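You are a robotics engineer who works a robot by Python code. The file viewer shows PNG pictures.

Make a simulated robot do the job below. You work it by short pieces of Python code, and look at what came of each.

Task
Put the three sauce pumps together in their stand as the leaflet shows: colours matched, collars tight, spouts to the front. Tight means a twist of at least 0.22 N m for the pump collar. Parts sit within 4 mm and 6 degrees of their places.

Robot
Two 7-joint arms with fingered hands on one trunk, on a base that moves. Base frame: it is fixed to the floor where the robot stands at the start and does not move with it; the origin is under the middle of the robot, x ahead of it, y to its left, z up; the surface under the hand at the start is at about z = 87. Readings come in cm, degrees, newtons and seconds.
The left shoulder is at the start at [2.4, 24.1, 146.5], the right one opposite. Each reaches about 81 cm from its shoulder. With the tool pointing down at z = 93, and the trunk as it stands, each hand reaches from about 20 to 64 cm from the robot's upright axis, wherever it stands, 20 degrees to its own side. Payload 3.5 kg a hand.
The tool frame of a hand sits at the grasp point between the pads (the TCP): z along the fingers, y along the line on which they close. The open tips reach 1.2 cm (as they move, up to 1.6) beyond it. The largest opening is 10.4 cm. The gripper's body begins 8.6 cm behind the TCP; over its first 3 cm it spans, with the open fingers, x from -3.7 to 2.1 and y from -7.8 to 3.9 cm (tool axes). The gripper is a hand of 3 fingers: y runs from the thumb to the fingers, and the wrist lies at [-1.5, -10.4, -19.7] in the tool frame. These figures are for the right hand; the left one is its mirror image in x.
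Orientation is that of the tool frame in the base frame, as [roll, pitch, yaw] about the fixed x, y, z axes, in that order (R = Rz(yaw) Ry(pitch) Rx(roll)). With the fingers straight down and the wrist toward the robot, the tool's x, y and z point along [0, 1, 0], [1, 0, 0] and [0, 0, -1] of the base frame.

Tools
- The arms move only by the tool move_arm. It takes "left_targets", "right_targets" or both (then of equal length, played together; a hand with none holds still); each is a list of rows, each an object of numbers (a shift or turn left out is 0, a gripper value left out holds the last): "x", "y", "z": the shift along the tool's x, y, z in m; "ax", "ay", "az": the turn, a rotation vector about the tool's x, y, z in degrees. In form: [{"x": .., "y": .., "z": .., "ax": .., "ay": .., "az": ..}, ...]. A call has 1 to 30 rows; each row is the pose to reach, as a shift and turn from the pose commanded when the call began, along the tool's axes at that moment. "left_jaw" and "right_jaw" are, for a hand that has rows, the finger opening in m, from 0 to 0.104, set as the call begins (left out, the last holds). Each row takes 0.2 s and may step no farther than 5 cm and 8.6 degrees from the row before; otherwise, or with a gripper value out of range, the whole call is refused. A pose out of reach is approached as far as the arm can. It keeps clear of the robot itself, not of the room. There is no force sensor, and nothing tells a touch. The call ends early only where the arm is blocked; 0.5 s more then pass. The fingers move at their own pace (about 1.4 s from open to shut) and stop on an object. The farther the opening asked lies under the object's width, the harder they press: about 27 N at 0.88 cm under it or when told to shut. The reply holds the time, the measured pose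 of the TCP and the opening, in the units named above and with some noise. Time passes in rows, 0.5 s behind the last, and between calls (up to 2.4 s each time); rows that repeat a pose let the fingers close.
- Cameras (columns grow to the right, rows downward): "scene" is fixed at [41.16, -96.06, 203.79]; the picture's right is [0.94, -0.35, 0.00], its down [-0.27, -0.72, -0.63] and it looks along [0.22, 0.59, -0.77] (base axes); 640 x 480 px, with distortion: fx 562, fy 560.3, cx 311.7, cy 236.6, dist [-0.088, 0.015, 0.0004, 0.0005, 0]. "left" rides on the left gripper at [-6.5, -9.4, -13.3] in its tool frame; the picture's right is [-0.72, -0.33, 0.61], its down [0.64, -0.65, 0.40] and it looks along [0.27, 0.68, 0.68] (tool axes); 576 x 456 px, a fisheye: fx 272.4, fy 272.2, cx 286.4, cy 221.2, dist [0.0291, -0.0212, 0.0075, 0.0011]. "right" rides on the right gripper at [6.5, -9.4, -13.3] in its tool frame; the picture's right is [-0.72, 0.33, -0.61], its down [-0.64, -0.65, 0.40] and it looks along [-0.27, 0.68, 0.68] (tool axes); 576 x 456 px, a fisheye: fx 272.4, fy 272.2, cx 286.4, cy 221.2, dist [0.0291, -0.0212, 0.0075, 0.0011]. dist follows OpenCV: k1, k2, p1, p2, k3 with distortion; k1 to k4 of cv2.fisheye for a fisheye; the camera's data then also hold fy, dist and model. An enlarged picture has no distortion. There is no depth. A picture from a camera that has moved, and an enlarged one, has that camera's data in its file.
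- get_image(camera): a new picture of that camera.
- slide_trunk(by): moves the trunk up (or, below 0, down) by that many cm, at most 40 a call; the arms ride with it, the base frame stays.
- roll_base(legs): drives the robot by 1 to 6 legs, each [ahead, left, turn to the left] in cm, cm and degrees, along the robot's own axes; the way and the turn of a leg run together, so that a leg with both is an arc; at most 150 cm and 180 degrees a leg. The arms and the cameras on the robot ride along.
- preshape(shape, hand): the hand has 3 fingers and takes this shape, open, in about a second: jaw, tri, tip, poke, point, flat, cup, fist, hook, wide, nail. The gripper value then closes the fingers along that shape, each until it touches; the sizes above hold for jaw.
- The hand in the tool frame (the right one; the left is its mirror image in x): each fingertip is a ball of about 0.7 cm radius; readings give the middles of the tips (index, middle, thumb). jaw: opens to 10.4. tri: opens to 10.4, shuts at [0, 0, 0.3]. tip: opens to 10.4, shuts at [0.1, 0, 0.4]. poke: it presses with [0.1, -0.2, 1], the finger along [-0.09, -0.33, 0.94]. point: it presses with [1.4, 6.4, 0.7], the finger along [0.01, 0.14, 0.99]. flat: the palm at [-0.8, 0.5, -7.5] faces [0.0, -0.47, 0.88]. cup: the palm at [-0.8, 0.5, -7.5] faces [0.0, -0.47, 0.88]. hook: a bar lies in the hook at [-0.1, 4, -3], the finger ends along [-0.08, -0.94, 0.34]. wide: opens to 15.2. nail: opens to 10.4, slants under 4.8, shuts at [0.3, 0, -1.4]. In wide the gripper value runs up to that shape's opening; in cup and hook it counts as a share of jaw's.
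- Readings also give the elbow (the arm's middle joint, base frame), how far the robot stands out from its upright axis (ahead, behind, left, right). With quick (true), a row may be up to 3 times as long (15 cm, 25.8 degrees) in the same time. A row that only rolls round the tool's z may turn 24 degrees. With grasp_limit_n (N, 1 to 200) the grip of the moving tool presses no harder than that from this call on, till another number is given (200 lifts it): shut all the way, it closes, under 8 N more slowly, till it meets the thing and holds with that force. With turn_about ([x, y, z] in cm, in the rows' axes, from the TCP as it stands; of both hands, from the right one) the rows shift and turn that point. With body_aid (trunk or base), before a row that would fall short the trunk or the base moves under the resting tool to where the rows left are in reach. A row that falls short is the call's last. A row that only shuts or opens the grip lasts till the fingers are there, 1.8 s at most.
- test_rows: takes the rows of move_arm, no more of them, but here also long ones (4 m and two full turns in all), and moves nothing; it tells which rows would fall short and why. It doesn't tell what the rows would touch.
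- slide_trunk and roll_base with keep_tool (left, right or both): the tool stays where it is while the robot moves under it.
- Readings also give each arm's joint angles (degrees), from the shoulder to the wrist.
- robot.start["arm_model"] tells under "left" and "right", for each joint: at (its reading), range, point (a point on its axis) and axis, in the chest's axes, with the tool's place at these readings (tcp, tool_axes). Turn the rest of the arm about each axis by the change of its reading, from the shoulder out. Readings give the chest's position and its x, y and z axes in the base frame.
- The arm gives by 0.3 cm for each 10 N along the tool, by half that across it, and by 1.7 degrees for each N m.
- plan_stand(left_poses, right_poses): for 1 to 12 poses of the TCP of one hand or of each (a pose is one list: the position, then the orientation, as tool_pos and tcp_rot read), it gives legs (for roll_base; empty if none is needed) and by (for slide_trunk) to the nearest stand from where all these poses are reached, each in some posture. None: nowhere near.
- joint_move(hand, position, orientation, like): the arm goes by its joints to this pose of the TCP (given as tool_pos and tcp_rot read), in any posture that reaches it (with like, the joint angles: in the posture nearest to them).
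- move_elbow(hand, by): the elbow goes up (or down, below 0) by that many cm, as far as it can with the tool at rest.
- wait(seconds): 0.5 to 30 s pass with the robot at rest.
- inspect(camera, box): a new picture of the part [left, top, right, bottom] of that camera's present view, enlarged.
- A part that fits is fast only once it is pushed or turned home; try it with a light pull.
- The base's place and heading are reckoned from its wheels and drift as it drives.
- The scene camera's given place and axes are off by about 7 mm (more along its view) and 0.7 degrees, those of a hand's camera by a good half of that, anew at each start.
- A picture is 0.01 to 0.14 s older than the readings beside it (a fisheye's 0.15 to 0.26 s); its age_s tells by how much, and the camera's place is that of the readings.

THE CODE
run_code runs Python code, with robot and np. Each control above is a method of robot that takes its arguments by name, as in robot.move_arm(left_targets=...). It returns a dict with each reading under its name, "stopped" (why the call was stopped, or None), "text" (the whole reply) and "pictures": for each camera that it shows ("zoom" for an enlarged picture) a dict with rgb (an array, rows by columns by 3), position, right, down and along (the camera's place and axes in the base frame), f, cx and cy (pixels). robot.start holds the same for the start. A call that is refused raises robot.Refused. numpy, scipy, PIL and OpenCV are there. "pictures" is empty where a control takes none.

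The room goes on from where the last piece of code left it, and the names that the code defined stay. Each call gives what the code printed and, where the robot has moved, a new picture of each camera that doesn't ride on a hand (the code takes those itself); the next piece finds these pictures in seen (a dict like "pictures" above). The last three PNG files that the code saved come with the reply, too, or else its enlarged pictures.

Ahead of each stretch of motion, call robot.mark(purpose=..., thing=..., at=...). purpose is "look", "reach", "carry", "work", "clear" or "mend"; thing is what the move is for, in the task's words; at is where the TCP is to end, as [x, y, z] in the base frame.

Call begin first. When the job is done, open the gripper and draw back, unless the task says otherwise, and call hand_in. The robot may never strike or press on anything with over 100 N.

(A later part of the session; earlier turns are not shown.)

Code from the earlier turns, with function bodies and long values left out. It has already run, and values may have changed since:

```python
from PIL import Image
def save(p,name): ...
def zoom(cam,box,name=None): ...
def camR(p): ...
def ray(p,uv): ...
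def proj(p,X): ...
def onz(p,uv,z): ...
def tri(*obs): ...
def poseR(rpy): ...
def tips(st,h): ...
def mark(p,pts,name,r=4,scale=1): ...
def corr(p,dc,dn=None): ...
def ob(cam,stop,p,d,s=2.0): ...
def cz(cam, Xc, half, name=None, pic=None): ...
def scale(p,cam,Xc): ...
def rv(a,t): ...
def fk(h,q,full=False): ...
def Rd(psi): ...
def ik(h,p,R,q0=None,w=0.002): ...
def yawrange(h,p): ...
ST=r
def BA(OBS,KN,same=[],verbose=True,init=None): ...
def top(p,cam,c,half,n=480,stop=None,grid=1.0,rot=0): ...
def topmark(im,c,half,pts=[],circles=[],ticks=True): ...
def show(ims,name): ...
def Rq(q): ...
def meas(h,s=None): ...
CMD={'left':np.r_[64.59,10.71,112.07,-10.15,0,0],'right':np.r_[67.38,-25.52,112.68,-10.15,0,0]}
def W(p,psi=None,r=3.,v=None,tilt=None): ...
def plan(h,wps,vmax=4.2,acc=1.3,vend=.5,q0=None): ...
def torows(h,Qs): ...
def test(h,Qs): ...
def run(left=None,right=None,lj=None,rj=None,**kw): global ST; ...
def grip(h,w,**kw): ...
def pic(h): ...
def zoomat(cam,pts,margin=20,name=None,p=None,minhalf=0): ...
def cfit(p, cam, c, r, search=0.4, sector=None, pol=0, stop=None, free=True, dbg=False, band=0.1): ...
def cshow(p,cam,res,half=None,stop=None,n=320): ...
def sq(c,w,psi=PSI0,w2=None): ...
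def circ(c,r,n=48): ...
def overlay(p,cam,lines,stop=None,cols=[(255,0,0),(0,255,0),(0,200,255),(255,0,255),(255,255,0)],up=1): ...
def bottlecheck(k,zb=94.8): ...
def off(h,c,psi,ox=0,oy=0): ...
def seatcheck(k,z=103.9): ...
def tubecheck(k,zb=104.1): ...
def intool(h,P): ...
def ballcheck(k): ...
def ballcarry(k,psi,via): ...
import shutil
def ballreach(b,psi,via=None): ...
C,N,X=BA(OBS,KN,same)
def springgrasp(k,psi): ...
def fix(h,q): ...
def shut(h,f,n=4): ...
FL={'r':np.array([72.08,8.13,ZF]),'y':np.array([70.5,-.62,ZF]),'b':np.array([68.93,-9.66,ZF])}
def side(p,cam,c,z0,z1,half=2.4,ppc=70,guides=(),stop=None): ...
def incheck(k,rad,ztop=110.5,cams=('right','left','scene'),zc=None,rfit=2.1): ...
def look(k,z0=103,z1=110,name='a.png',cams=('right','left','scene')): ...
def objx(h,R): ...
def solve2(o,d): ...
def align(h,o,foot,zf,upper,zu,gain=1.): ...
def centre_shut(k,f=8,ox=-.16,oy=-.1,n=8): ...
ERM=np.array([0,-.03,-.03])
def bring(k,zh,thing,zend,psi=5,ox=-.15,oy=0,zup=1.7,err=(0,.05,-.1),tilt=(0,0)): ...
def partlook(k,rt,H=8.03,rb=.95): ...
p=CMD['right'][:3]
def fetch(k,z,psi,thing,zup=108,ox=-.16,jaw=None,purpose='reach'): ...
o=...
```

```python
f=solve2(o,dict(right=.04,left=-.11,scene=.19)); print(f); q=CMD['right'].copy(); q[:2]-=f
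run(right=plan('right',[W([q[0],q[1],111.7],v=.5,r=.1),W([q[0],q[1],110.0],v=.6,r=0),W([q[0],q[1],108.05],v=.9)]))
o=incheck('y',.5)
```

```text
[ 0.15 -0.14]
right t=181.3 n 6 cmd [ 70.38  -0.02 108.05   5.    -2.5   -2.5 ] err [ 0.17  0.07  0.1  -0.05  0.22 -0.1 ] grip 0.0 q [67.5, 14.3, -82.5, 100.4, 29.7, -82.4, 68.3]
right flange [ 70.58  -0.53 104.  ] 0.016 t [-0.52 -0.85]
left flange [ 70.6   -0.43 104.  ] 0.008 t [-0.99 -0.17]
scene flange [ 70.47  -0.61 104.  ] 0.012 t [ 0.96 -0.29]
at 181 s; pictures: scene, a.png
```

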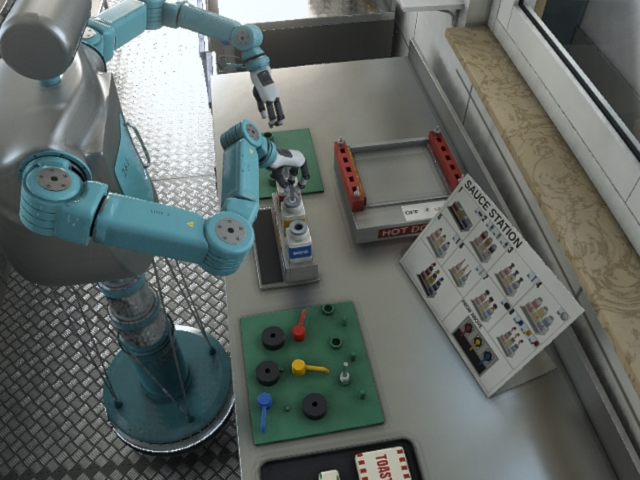

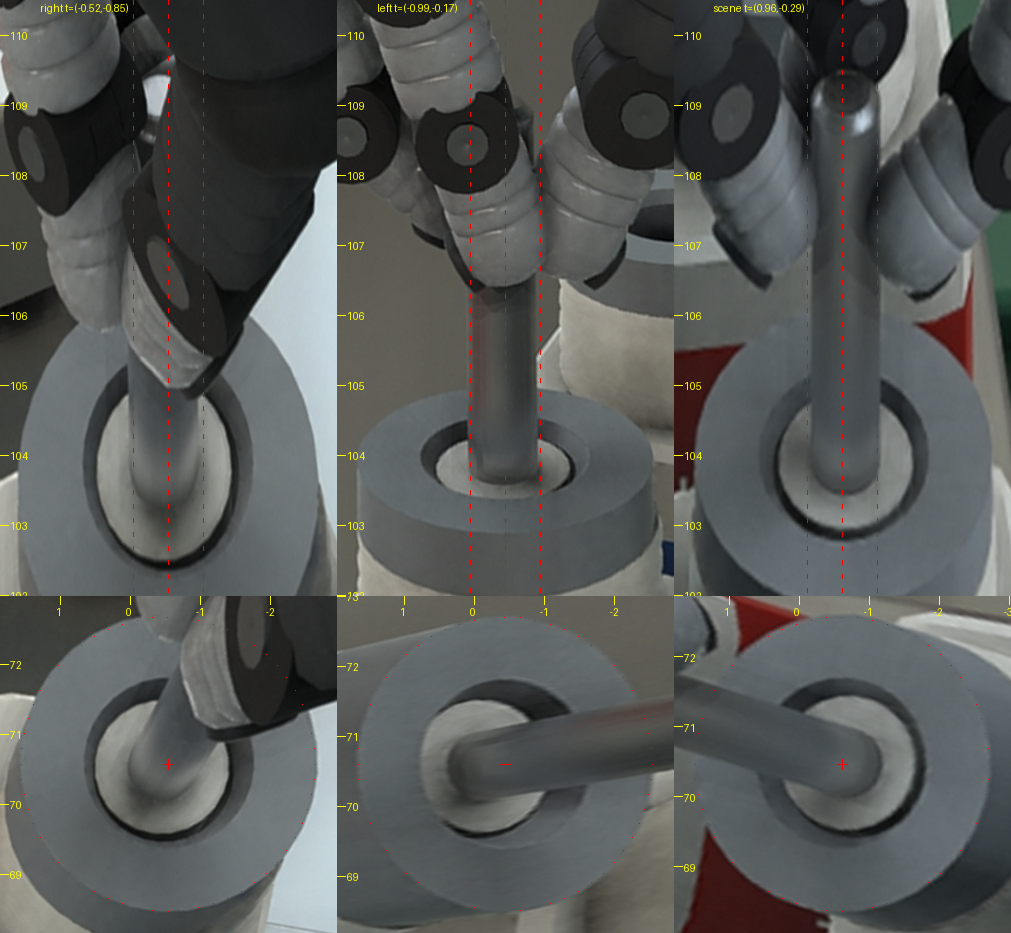

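```python
p=CMD['right'][:3]
robot.mark(purpose='clear',thing='piston',at=[p[0],p[1],111.5])
grip('right',3.0)
ERM=np.array([0,-.02,-.12])
if fetch('p3',95.0,-12,'piston',zup=111.5,ox=-.2):
    run(right=np.array([CMD['right']]*8),rj=0,grasp_limit_n=8); x=objx('right',1.2); print(ST['right_fingertips'],x)
    r,s=partlook('p3',.5); shutil.copy('a.png','b.png')
    if .98<x[2]<1.15 and abs(x[0]+.25)<.3 and bring('b',111.9,'piston',108,psi=5,ox=x[0],oy=x[1],err=(0.15,-.05,0),tilt=(-2.5,-2.3)): o=incheck('b',.96)
```

```text
right t=182.8 n 1 cmd [ 70.38  -0.02 108.05   5.    -2.5   -2.5 ] err [ 0.16  0.12  0.1  -0.05  0.22 -0.1 ] grip 2.99 q [67.5, 14.2, -82.5, 100.4, 29.6, -82.5, 68.3]
16 every row is in reach
right fingertips at the last pose, as now bent (base frame): [[69.9, -43.0, 94.7], [69.7, -44.6, 94.7], [65.5, -42.6, 94.8]]
right t=186.4 n 16 cmd [ 67.7  -43.12  95.12 -12.     0.     0.  ] err [-0.05 -0.03 -0.07  0.    0.1  -0.02] grip 3.0 q [52.3, 59.5, -77.6, 79.8, 47.8, -33.1, 41.5]
in tool [-0.18 -0.06 -0.78]
right t=189.2 n 8 cmd [ 67.7  -43.12  95.12 -12.     0.     0.  ] err [-0.06  0.   -0.05  0.1  -0.02 -0.1 ] grip 0.21 q [52.3, 59.5, -77.6, 79.8, 47.7, -33.2, 41.6]
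[[0.59, 0.21, 0.3], [-1.1, 1.0, 0.33], [0.12, -0.69, 0.23]] [-0.45  0.18  1.04]
15 every row is in reach
right fingertips at the last pose, as now bent (base frame): [[68.9, -8.5, 111.6], [69.7, -10.2, 111.6], [67.9, -9.1, 111.6]]
right t=192.7 n 15 cmd [ 68.56  -9.17 111.9    5.    -2.5   -2.3 ] err [ 0.13  0.08 -0.04  0.35  0.11 -0.03] grip 0.21 q [70.2, 31.5, -78.5, 114.3, 37.0, -82.1, 63.9]
[[0.52, 0.43, 0.33], [-1.18, 0.92, 0.34], [-0.06, -0.72, 0.37]]
right flange [ 68.82  -9.6  104.  ] 0.005 t [-0.52 -0.86]
left flange [ 69.    -9.47 104.  ] 0.013 t [-1.  -0.1]
scene flange [ 68.87  -9.65 104.  ] 0.011 t [ 0.95 -0.3 ]
at 193 s; pictures: scene, b.png, a.png
```

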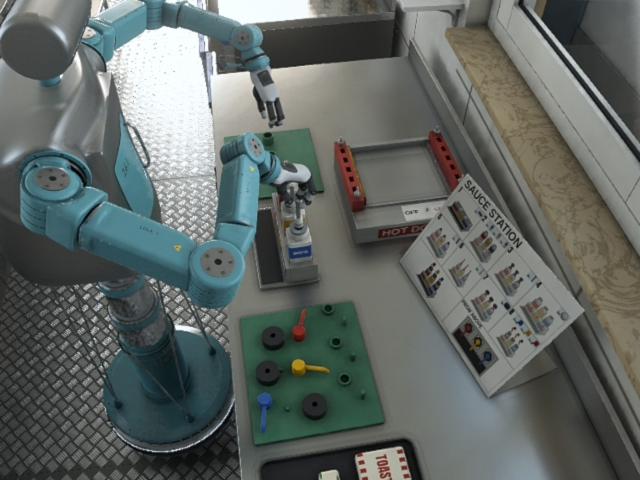

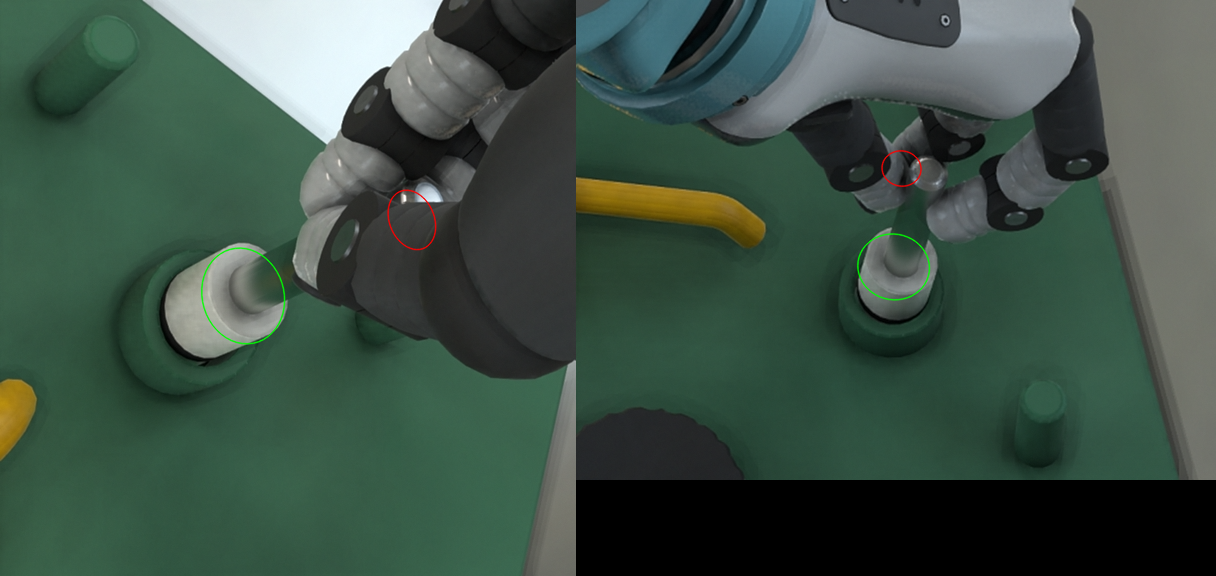

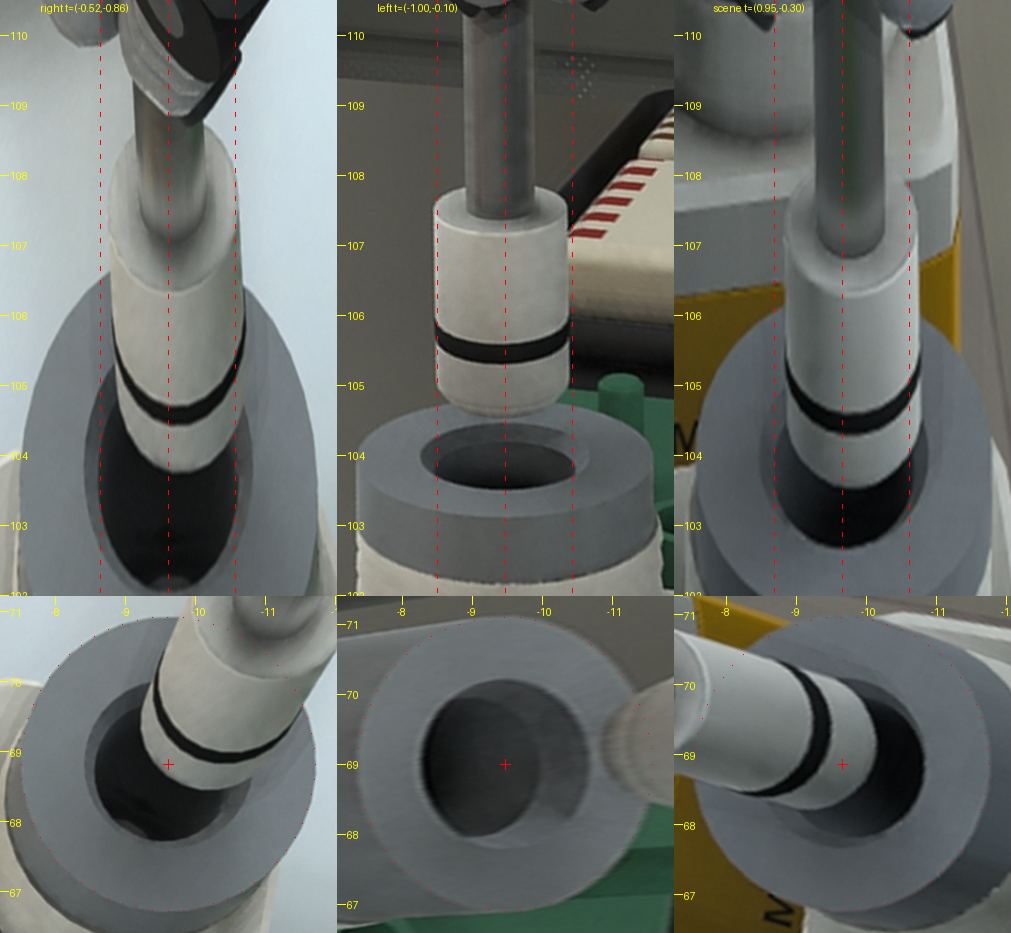

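```python
q=align('right',o,dict(right=.18,left=-.02,scene=.18),105,dict(right=-.03,left=-.1,scene=.1),110,.85)
run(right=plan('right',[W([q[0],q[1],111.75],tilt=q[4:],v=.6,r=.05),W([q[0],q[1],110.0],v=.6,r=0),W([q[0],q[1],108.1],v=.9)]))
o=incheck('b',.5)
```

```text
foot [ 0.08 -0.27] upper [ 0.1  -0.02] tilt [ 2.41 -0.22]
right t=194.7 n 8 cmd [ 68.46  -9.19 108.1    5.    -0.09  -2.52] err [ 0.17  0.06  0.02  0.11  0.04 -0.19] grip 0.21 q [66.1, 32.9, -80.6, 112.8, 32.6, -75.8, 65.5]
right flange [ 68.95  -9.45 104.  ] 0.02 t [-0.48 -0.88]
left flange [ 69.01  -9.41 104.  ] 0.008 t [-1.  -0.1]
scene flange [ 68.87  -9.64 104.  ] 0.014 t [ 0.95 -0.3 ]
at 195 s; pictures: scene, a.png
```

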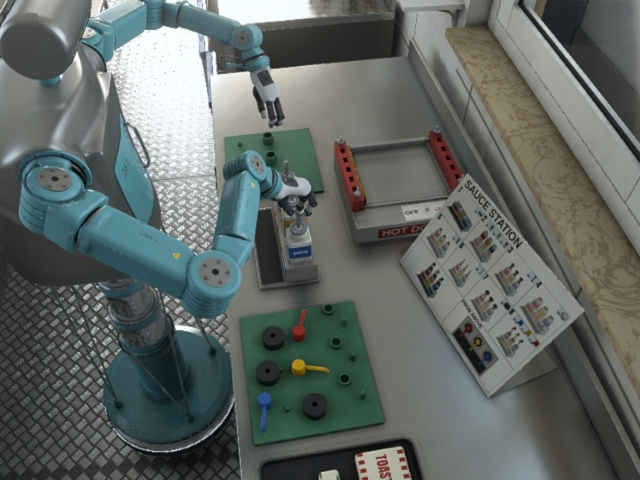

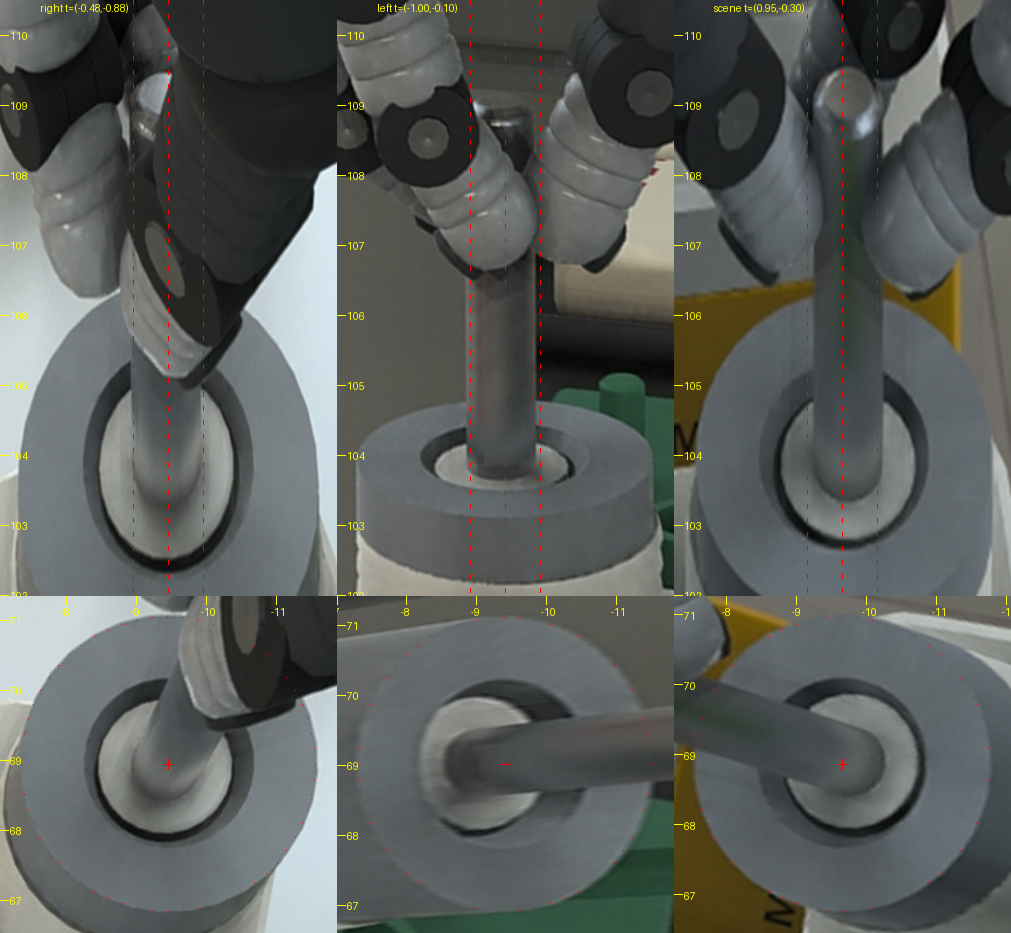

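```python
p=CMD['right'][:3]
robot.mark(purpose='clear',thing='piston',at=[p[0],p[1],111.5])
grip('right',4.5)
CMD['right']+=np.array([.07,.03,0,0,0,0])
for k in 'ryb':
    c=FL[k]
    for top_ in (110,95):
        r=robot.test_rows(right_targets=torows('right',[[55.8,-27.9,100,90,0,0],[55.8,-27.9,89.7,90,0,0],[55.8,-27.9,112,90,0,0],[c[0],c[1],112,top_,0,0]]+[[c[0],c[1],104,a,0,0] for a in range(top_,-76,-15)]))
        print(k,top_,r['text'][:420]); print()
```

```text
right t=196.4 n 1 cmd [ 68.46  -9.19 108.1    5.    -0.09  -2.52] err [ 0.16  0.   -0.08  0.11 -0.17 -0.11] grip 4.42 q [66.0, 32.9, -80.7, 112.7, 32.5, -75.7, 65.5]
r 110 right hand would fall short: row 5, 16, 17 (row 5: the arm is stretched; short by 1.7 cm and 0.0 degrees; no clear posture reaches the last pose from here; it does with the base 7.1 cm ahead and 7.1 to the left; it does with the tool turned by [14.0, -6.0, 0.0] degrees about the base axes; with body_aid the robot looks for a place from which the rows are in reach)
right fingertips at the last pose, as now bent (base 

r 95 right hand would fall short: row 15, 16 (row 15: joint 2 at its end (1 is at the shoulder); short by 0.1 cm and 3.0 degrees; no clear posture reaches the last pose from here; it does with the base 7.1 cm ahead and 7.1 to the left; it does with the tool turned by [14.0, -6.0, 0.0] degrees about the base axes; with body_aid the robot looks for a place from which the rows are in reach)
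right fingertips at the last pose,

y 110 every row is in reach
right fingertips at the last pose, as now bent (base frame): [[72.0, -3.1, 103.6], [70.5, -3.8, 103.6], [69.5, 2.2, 103.7]]

y 95 every row is in reach
right fingertips at the last pose, as now bent (base frame): [[72.0, -3.1, 103.6], [70.5, -3.8, 103.6], [69.5, 2.2, 103.7]]

b 110 every row is in reach
right fingertips at the last pose, as now bent (base frame): [[70.5, -12.2, 103.6], [68.9, -12.9, 103.6], [67.9, -6.8, 103.7]]

b 95 every row is in reach
right fingertips at the last pose, as now bent (base frame): [[70.5, -12.2, 103.6], [68.9, -12.9, 103.6], [67.9, -6.8, 103.7]]
at 196 s; pictures: scene
```

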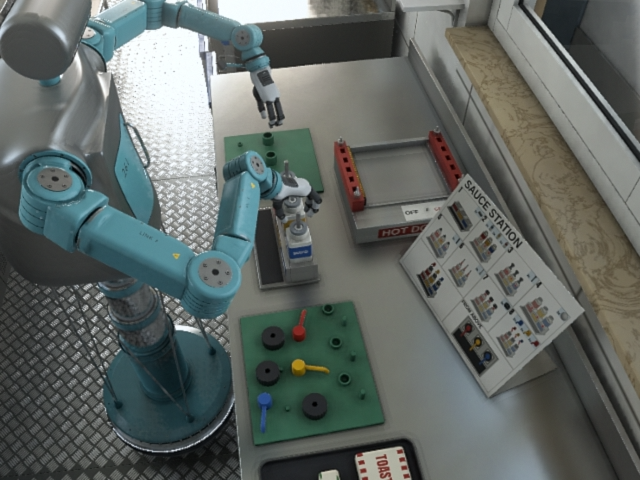

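```python
def fetch2(k,z,psi,thing,zup=111.5,ox=-.12,oy=-.05,jaw=7.2,psimid=None):
    g=off('right',[*X[k][:2],z],psi,ox,oy); p=CMD['right'][:3]
    robot.mark(purpose='reach',thing=thing,at=g.tolist())
    pl=plan('right',[W([p[0],p[1],zup],r=1.5),W([p[0]*.4+g[0]*.6,-19,zup-1],(CMD['right'][3]+psi)/2 if psimid is None else psimid,r=5,tilt=(0,0)),W([g[0],g[1],98],psi,r=4),W([g[0],g[1],z+2.5],r=0),W(g,v=1.2)]); r=test('right',pl)
    if 'every row' in r['text']: run(right=pl,rj=jaw); print('in tool',intool('right',X[k])); return True
def holefit(c,search=.45,name='a.png'):
    z=zoomat('right',[c],85); f=cfit(z,'right',c,.6,search=search,pol=1); print('hole',f[:3],'in tool',intool('right',f[0]))
    show([z['rgb'],cshow(z,'right',f,3.2,n=576)],name); return f
if fetch2('cA',89.75,90,'pump collar'): f=holefit(X['cA'])
```

```text
17 every row is in reach
right fingertips at the last pose, as now bent (base frame): [[55.1, -25.0, 89.3], [56.8, -24.9, 89.3], [55.7, -30.9, 89.4]]
right t=200.3 n 17 cmd [ 55.72 -27.88  89.75  90.     0.     0.  ] err [ 0.25  0.06  0.   -0.2  -0.1  -0.1 ] grip 7.06 q [49.5, 52.6, -81.7, 76.6, 113.6, -55.7, -96.7]
in tool [ 0.13 -0.11 -0.57]
hole (array([ 55.95, -27.9 ,  90.32]), np.float64(0.6052786983845257), 0.0038730093921462427) in tool [ 0.02 -0.09 -0.57]
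at 200 s; pictures: scene, a.png
```

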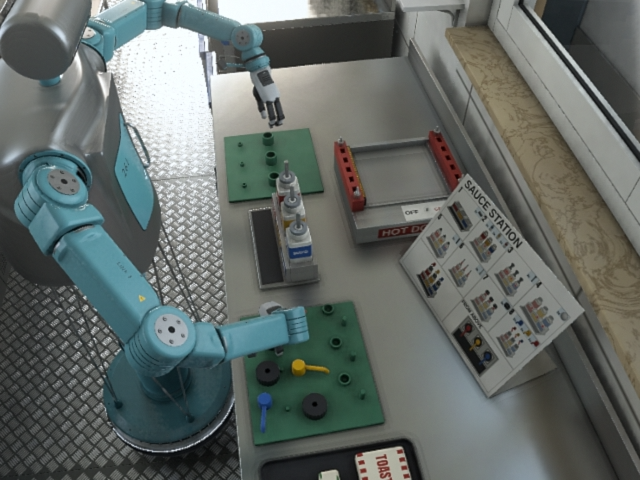

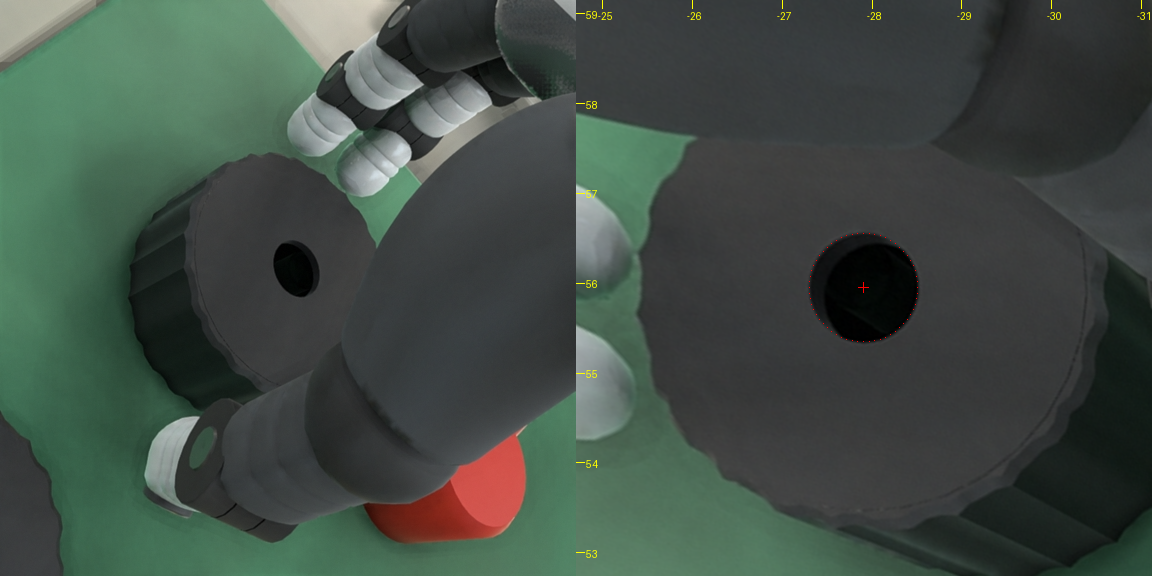

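```python
grip('right',0,grasp_limit_n=12); print(ST['right_fingertips'],objx('right',3.3))
f=holefit(X['cA']); HT=intool('right',f[0])
```

```text
right t=202.2 n 1 cmd [ 55.72 -27.88  89.75  90.     0.     0.  ] err [ 0.21  0.06  0.03 -0.2  -0.1  -0.1 ] grip 4.52 q [49.5, 52.7, -81.8, 76.9, 113.5, -55.6, -96.6]
[[0.59, 3.13, 0.46], [-1.16, 3.05, 0.46], [0.12, -3.08, 0.28]] [-0.15  0.06  3.15]
hole (array([ 55.87, -27.59,  90.32]), np.float64(0.6108338504195846), 0.003967558376327618) in tool [ 0.06  0.23 -0.54]
at 202 s; pictures: scene, a.png
```

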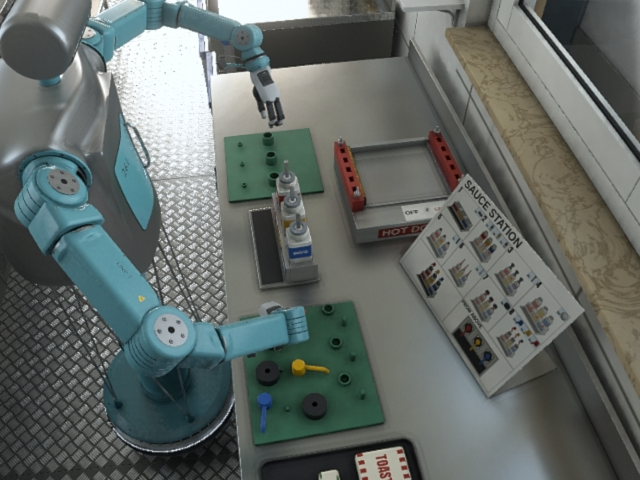

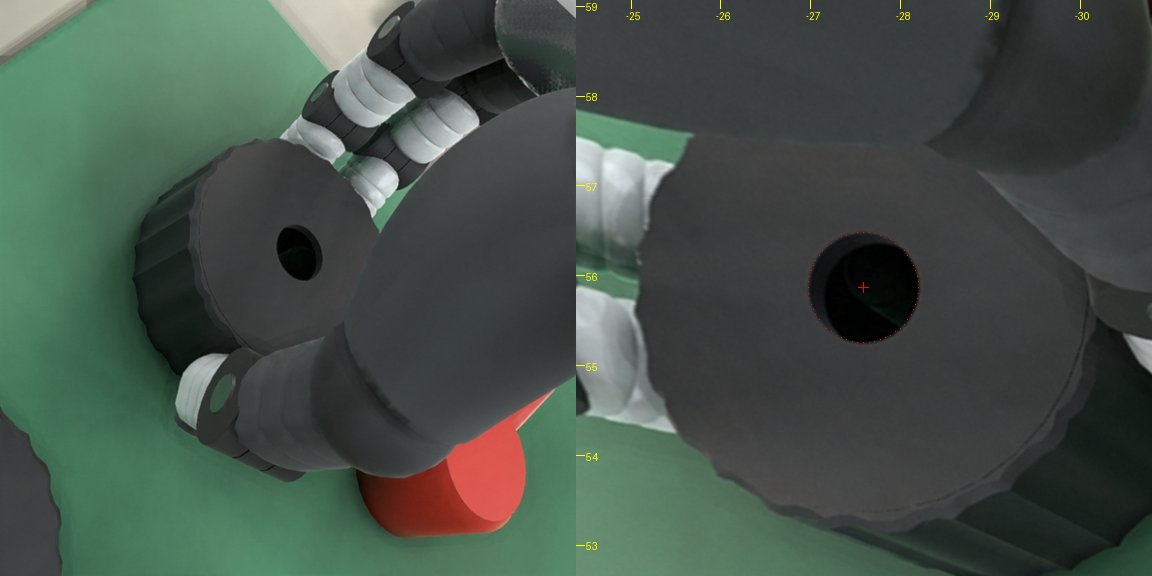

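```python
def bring2(k,zh,thing,zend,psi,ox,oy,zup=1.3,err=(0.1,0,0),tilt=(0,0),psimid=None):
    t=off('right',[*FL[k][:2],zh],psi,ox,oy)-np.array(err); p=CMD['right'][:3]
    robot.mark(purpose='carry',thing=thing,at=[t[0],t[1],zend])
    pl=plan('right',[W([p[0],p[1],100],r=5),W([(p[0]+t[0])/2,-19,zh+zup],psimid,r=7,tilt=tilt),W([t[0],t[1],zh+zup],psi,r=1),W(t)]); r=test('right',pl)
    if 'every row' in r['text']: run(right=pl); print(ST['right_fingertips']); return True
def colcheck(k,rad=2.65,ztop=113,zbot=102,cams=('right','left','scene')):
    out={};ims=[];tops=[]
    for cam in cams:
        c=FL[k].copy()
        p=zoomat(cam,[c+[0,0,-1],np.r_[c[:2],ztop]],{'right':70,'left':34,'scene':18}[cam])
        f=cfit(p,cam,c,2.1,search=.4,free=False); im,t,raw=side(p,cam,f[0],zbot,ztop,half=3.4,ppc=60,guides=(-rad,-.5,0,.5,rad))
        out[cam]=(p,f[0],t,raw); ims.append(im); tops.append(cshow(p,cam,f,3.4,n=im.shape[1])); print(cam,'flange',f[0],round(f[2],3),'t',t[:2])
    Image.fromarray(np.vstack([np.hstack(ims),np.hstack(tops)])).save('a.png'); return out
if bring2('r',111.6,'pump collar',104.3,90,0,.13):
    o=colcheck('r'); m=meas('right'); f=holefit(m[:3]+[0,0,.67],name='b.png')
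```

```text
16 every row is in reach
right fingertips at the last pose, as now bent (base frame): [[71.4, 11.1, 111.2], [73.1, 11.0, 111.2], [72.0, 4.9, 111.3]]
right t=205.8 n 16 cmd [ 71.98   8.   111.6   90.     0.     0.  ] err [ 0.01 -0.2  -0.03 -0.2   0.1  -0.  ] grip 4.49 q [79.8, 0.2, -82.3, 57.1, 103.4, -64.2, -50.3]
[[0.59, 3.13, 0.46], [-1.16, 3.05, 0.46], [-0.05, -3.14, 0.33]]
right flange [ 72.01   7.96 104.  ] 0.005 t [ 0.84 -0.54]
left flange [ 72.13   8.15 104.  ] 0.01 t [-0.96 -0.27]
scene flange [ 72.02   8.05 104.  ] 0.015 t [ 0.96 -0.28]
hole (array([ 72.13,   7.92, 112.24]), np.float64(0.5895483159896929), 0.004759005233246849) in tool [-0.14  0.12 -0.67]
at 206 s; pictures: scene, a.png, b.png
```

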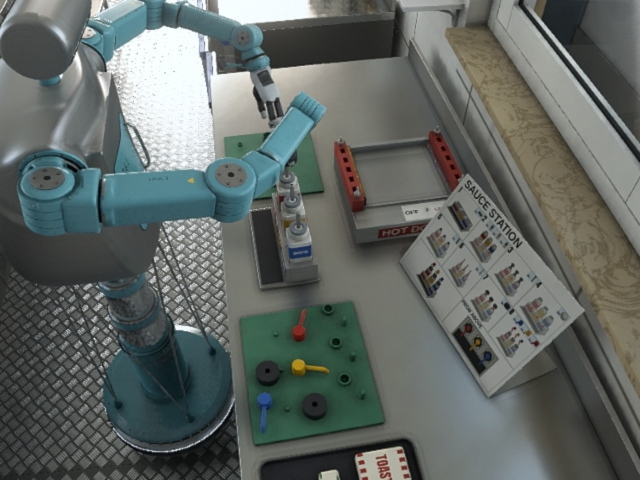

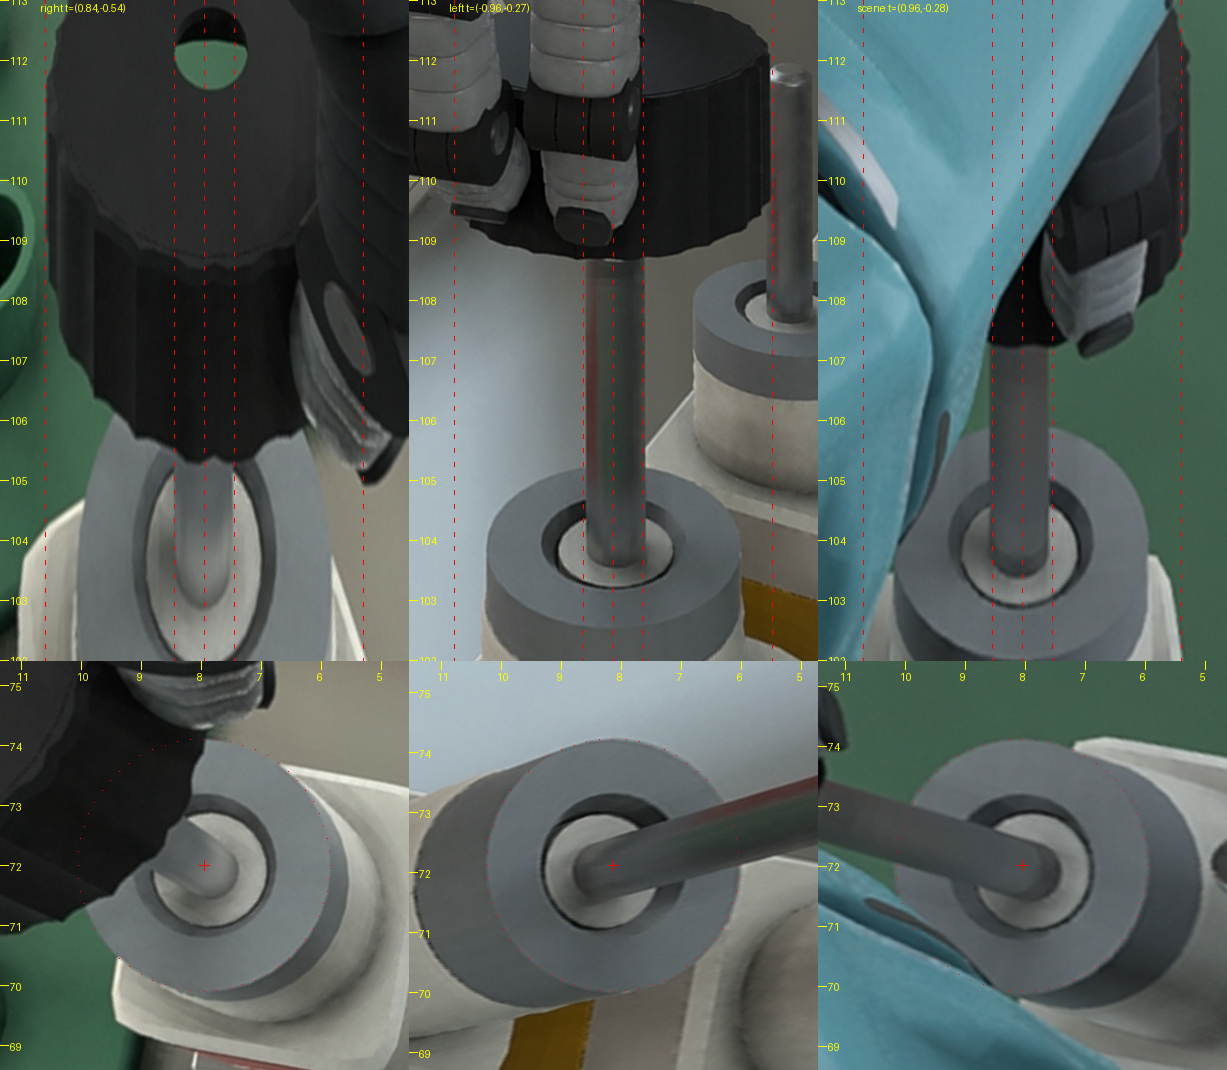

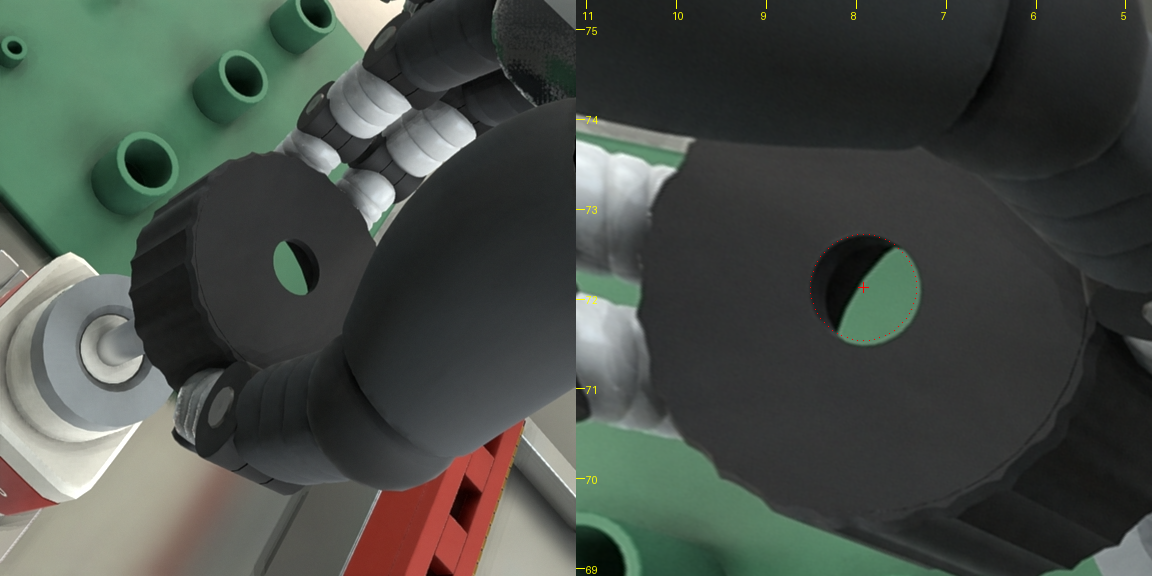

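```python
p=CMD['right'][:3]+[-.12,.07,0]
run(right=plan('right',[W([p[0],p[1],110.8],v=.8,r=.2),W([p[0],p[1],109.3],v=1,r=0),W([p[0],p[1],108.0],v=.6,r=0),W([p[0],p[1],106.4],v=1.2)]))
o=colcheck('r',ztop=110,cams=('right','left'))
```

```text
right t=207.6 n 7 cmd [ 71.86   8.07 106.4   90.     0.     0.  ] err [ 0.03 -0.02 -0.08  0.    0.    0.1 ] grip 4.48 q [74.8, -1.2, -84.6, 53.3, 102.6, -60.2, -54.8]
right flange [ 71.85   7.83 104.  ] 0.014 t [ 0.83 -0.55]
left flange [ 72.12   8.19 104.  ] 0.007 t [-0.96 -0.27]
at 208 s; pictures: scene, a.png
```

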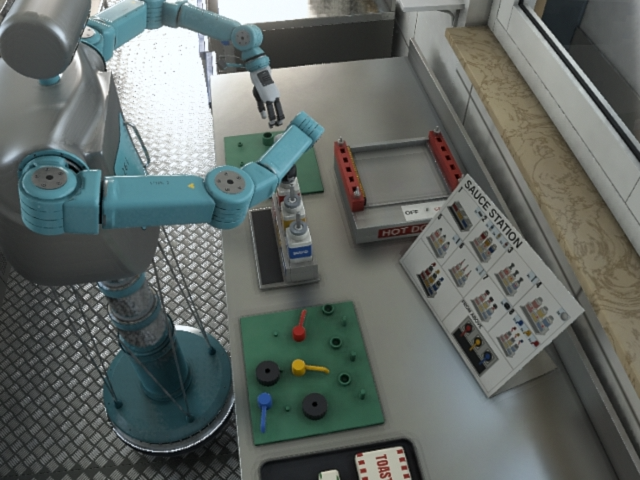

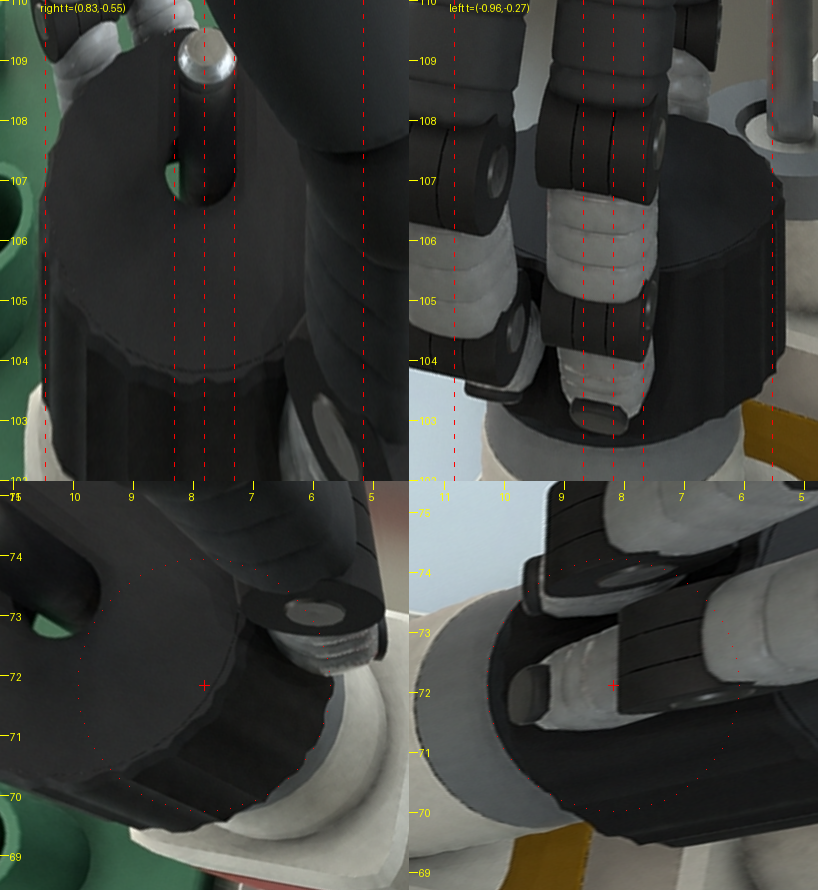

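```python
p=CMD['right'][:3]+[.1,-.02,0]
run(right=plan('right',[W([p[0],p[1],106.0],v=.4,r=.1),W([p[0],p[1],104.5],v=.5)]))
print(ST['right_fingertips']); look('r',101,107,cams=('right','left'))
def coltop(k,cam='left',z0=100,z1=110):
    c=FL[k]; p=zoomat(cam,[np.r_[c[:2],z0],np.r_[c[:2],z1]],34); return side(p,cam,c,z0,z1,half=3.6,ppc=60,guides=(-2.65,0,2.65))[0]
show([coltop('r')],'b.png')
```

```text
right t=208.9 n 4 cmd [ 71.96   8.05 104.5   90.     0.     0.  ] err [-0.01  0.2   0.16 -0.2   0.2  -0.  ] grip 4.2 q [72.9, -2.4, -84.4, 50.5, 102.2, -59.5, -57.3]
[[0.5, 2.97, 0.38], [-1.14, 2.79, 0.4], [0.0, -2.89, 0.32]]
at 209 s; pictures: scene, a.png, b.png
```

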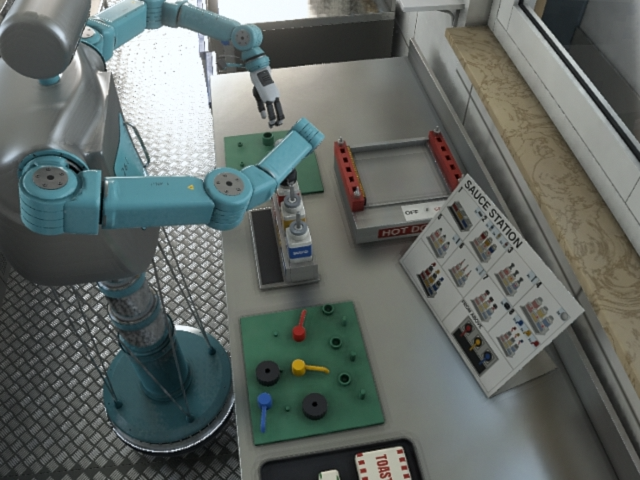

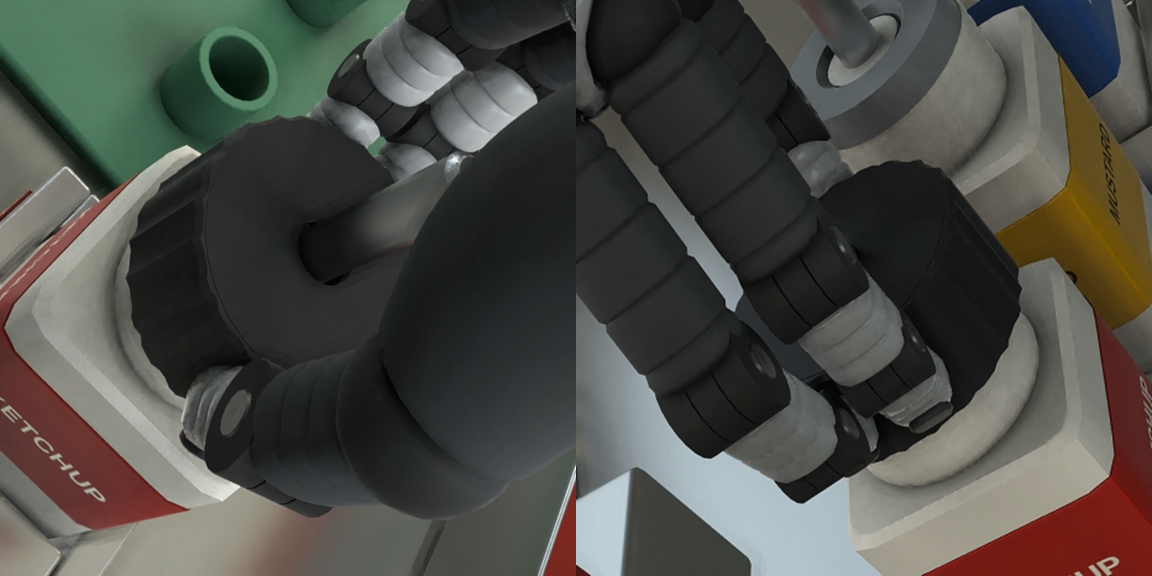

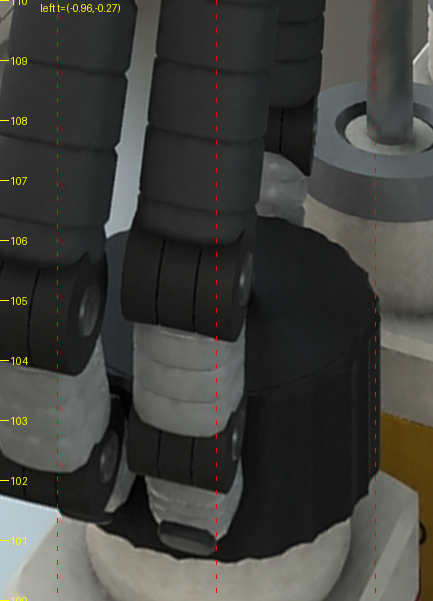

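```python
def stroke(ax,psi1,z1,o=(-.08,.08),step=8.3,ease=True):
    q0=CMD['right'].copy(); psi0=q0[3]; D=abs(psi1-psi0)
    inc=[];tot=0
    n=int(np.ceil(D/step))+(1 if ease else 0); w=np.ones(n)
    if ease and n>2: w[0]=w[-1]=.5
    s=np.cumsum(w)/w.sum(); Q=[]
    d0=q0[:2]-off('right',[ax[0],ax[1],0],psi0,*o)[:2]
    for t in s:
        ps=psi0+(psi1-psi0)*t; p=off('right',[ax[0],ax[1],q0[2]+(z1-q0[2])*t],ps,*o); p[:2]+=d0*max(0,1-3*t)
        Q.append(np.r_[p,ps,q0[4:]*(1-t)])
    return np.array(Q)
def flute(name=None):
    m=meas('right'); c=m[:3]+[0,0,.6]; z=zoomat('right',[c],85); return z
AX=np.array([72.05,8.12])
fl0=flute()
robot.mark(purpose='work',thing='pump collar',at=[72.05,8.12,104.3])
Q=stroke(AX,-35,104.4); r=test('right',Q)
if 'every row' in r['text']:
    run(right=Q); print(ST['right_fingertips']); print([l for l in ST['text'].split('\n') if 'allow' in l])
    fl1=flute(); show([fl0['rgb'],fl1['rgb']],'a.png'); show([coltop('r'),coltop('r','scene')],'b.png')
```

```text
17 every row is in reach
right fingertips at the last pose, as now bent (base frame): [[74.7, 7.0, 104.0], [73.7, 5.7, 104.0], [69.6, 9.9, 104.1]]
right t=212.6 n 17 cmd [ 72.03   8.23 104.4  -35.     0.     0.  ] err [-0.04  0.06  0.07 -0.1   0.12  0.16] grip 4.07 q [68.8, -15.7, -89.1, 63.1, 31.3, -95.6, 103.6]
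[[0.5, 2.97, 0.38], [-0.99, 2.73, 0.37], [-0.08, -2.97, 0.27]]
["right joints allow a turn about the tool's z of: [10.0, -140.0]"]
at 213 s; pictures: scene, a.png, b.png
```

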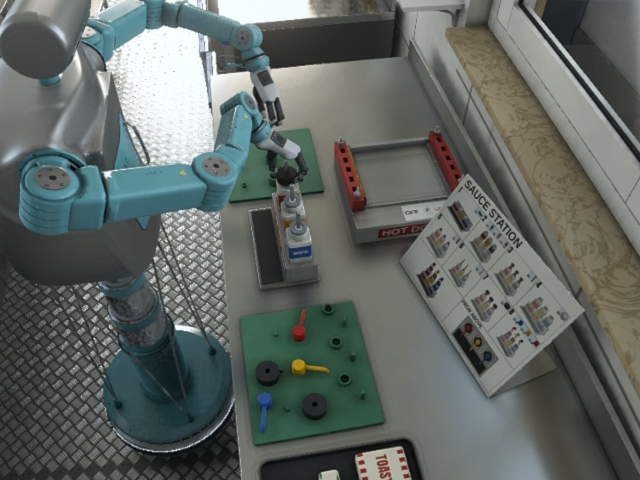

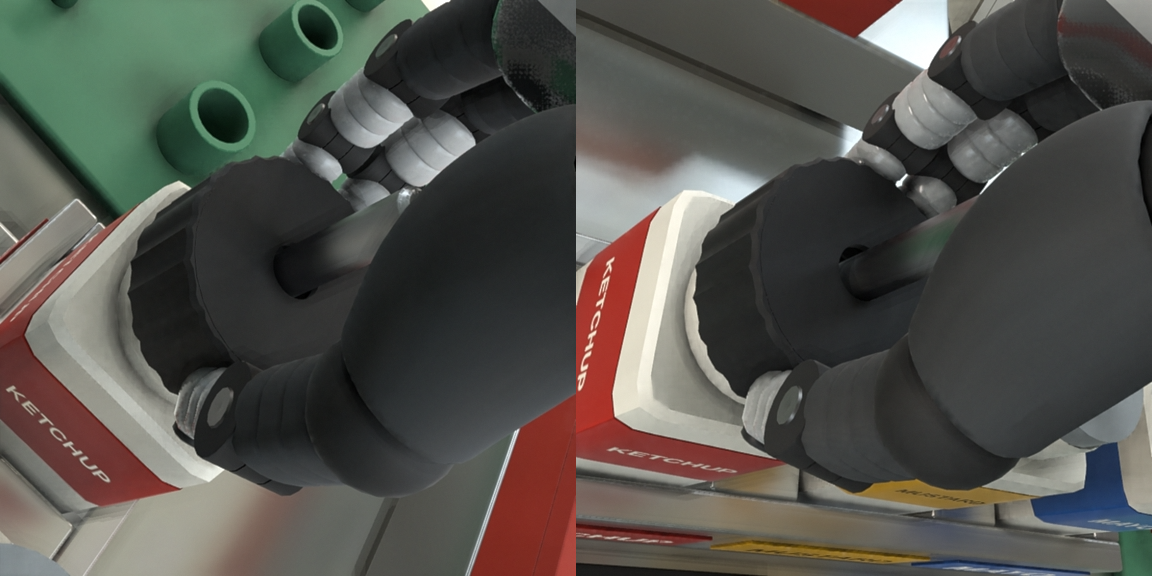

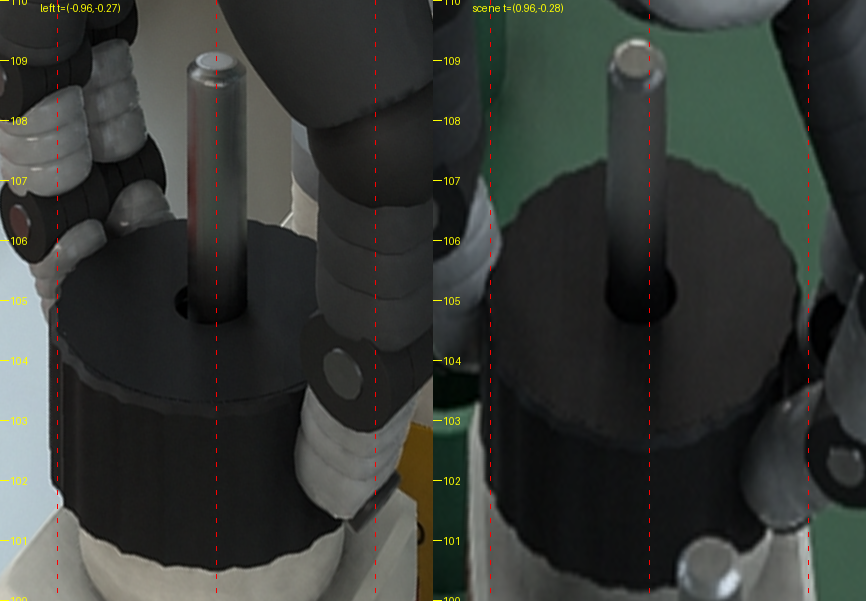

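```python
def back(psi1,z=None,step=20):
    q0=CMD['right'].copy(); D=abs(psi1-q0[3]); n=int(np.ceil(D/step))+1; w=np.ones(n); w[0]=w[-1]=.5; s=np.cumsum(w)/w.sum()
    return np.array([np.r_[q0[:3],q0[3]+(psi1-q0[3])*t,q0[4:]] for t in s])
def heights(k):
    im=[coltop(k),coltop(k,'scene')]; return im
grip('right',6.5)
Q=back(90); r=test('right',Q); run(right=Q)
grip('right',0,grasp_limit_n=12); print(ST['right_fingertips'])
fl0=flute()
Q=stroke(AX,-35,104.25,o=(-.08,.05)); r=test('right',Q)
if 'every row' in r['text']:
    run(right=Q); print(ST['right_fingertips'])
    fl1=flute(); show([fl0['rgb'],fl1['rgb']],'a.png'); show(heights('r'),'b.png')
```

```text
right t=213.8 n 1 cmd [ 72.03   8.23 104.4  -35.     0.     0.  ] err [-0.11  0.06 -0.01 -0.1   0.    0.  ] grip 6.62 q [68.7, -15.7, -89.2, 62.9, 31.3, -95.4, 103.6]
8 every row is in reach
right fingertips at the last pose, as now bent (base frame): [[71.4, 12.2, 104.0], [73.1, 12.1, 104.0], [72.0, 4.2, 104.1]]
right t=216.1 n 8 cmd [ 72.03   8.23 104.4   90.     0.     0.  ] err [-0.11  0.1   0.03  0.3   0.2   0.1 ] grip 6.66 q [74.4, -2.8, -88.0, 49.5, 106.4, -58.0, -58.7]
right t=217.6 n 1 cmd [ 72.03   8.23 104.4   90.     0.     0.  ] err [-0.08  0.1  -0.01  0.2   0.1   0.  ] grip 4.62 q [74.4, -2.8, -88.1, 49.6, 106.3, -57.9, -58.5]
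[[0.59, 2.91, 0.37], [-1.04, 2.86, 0.4], [-0.05, -3.39, 0.26]]
17 every row is in reach
right fingertips at the last pose, as now bent (base frame): [[74.8, 7.0, 103.8], [73.7, 5.7, 103.8], [69.3, 10.1, 103.9]]
right t=221.3 n 17 cmd [ 72.05   8.21 104.25 -35.     0.     0.  ] err [-0.1   0.01 -0.06  0.1   0.17  0.25] grip 4.44 q [69.8, -15.6, -90.9, 62.7, 33.3, -94.2, 104.4]
[[0.59, 2.91, 0.37], [-1.04, 2.86, 0.4], [-0.05, -3.39, 0.26]]
at 221 s; pictures: scene, a.png, b.png
```

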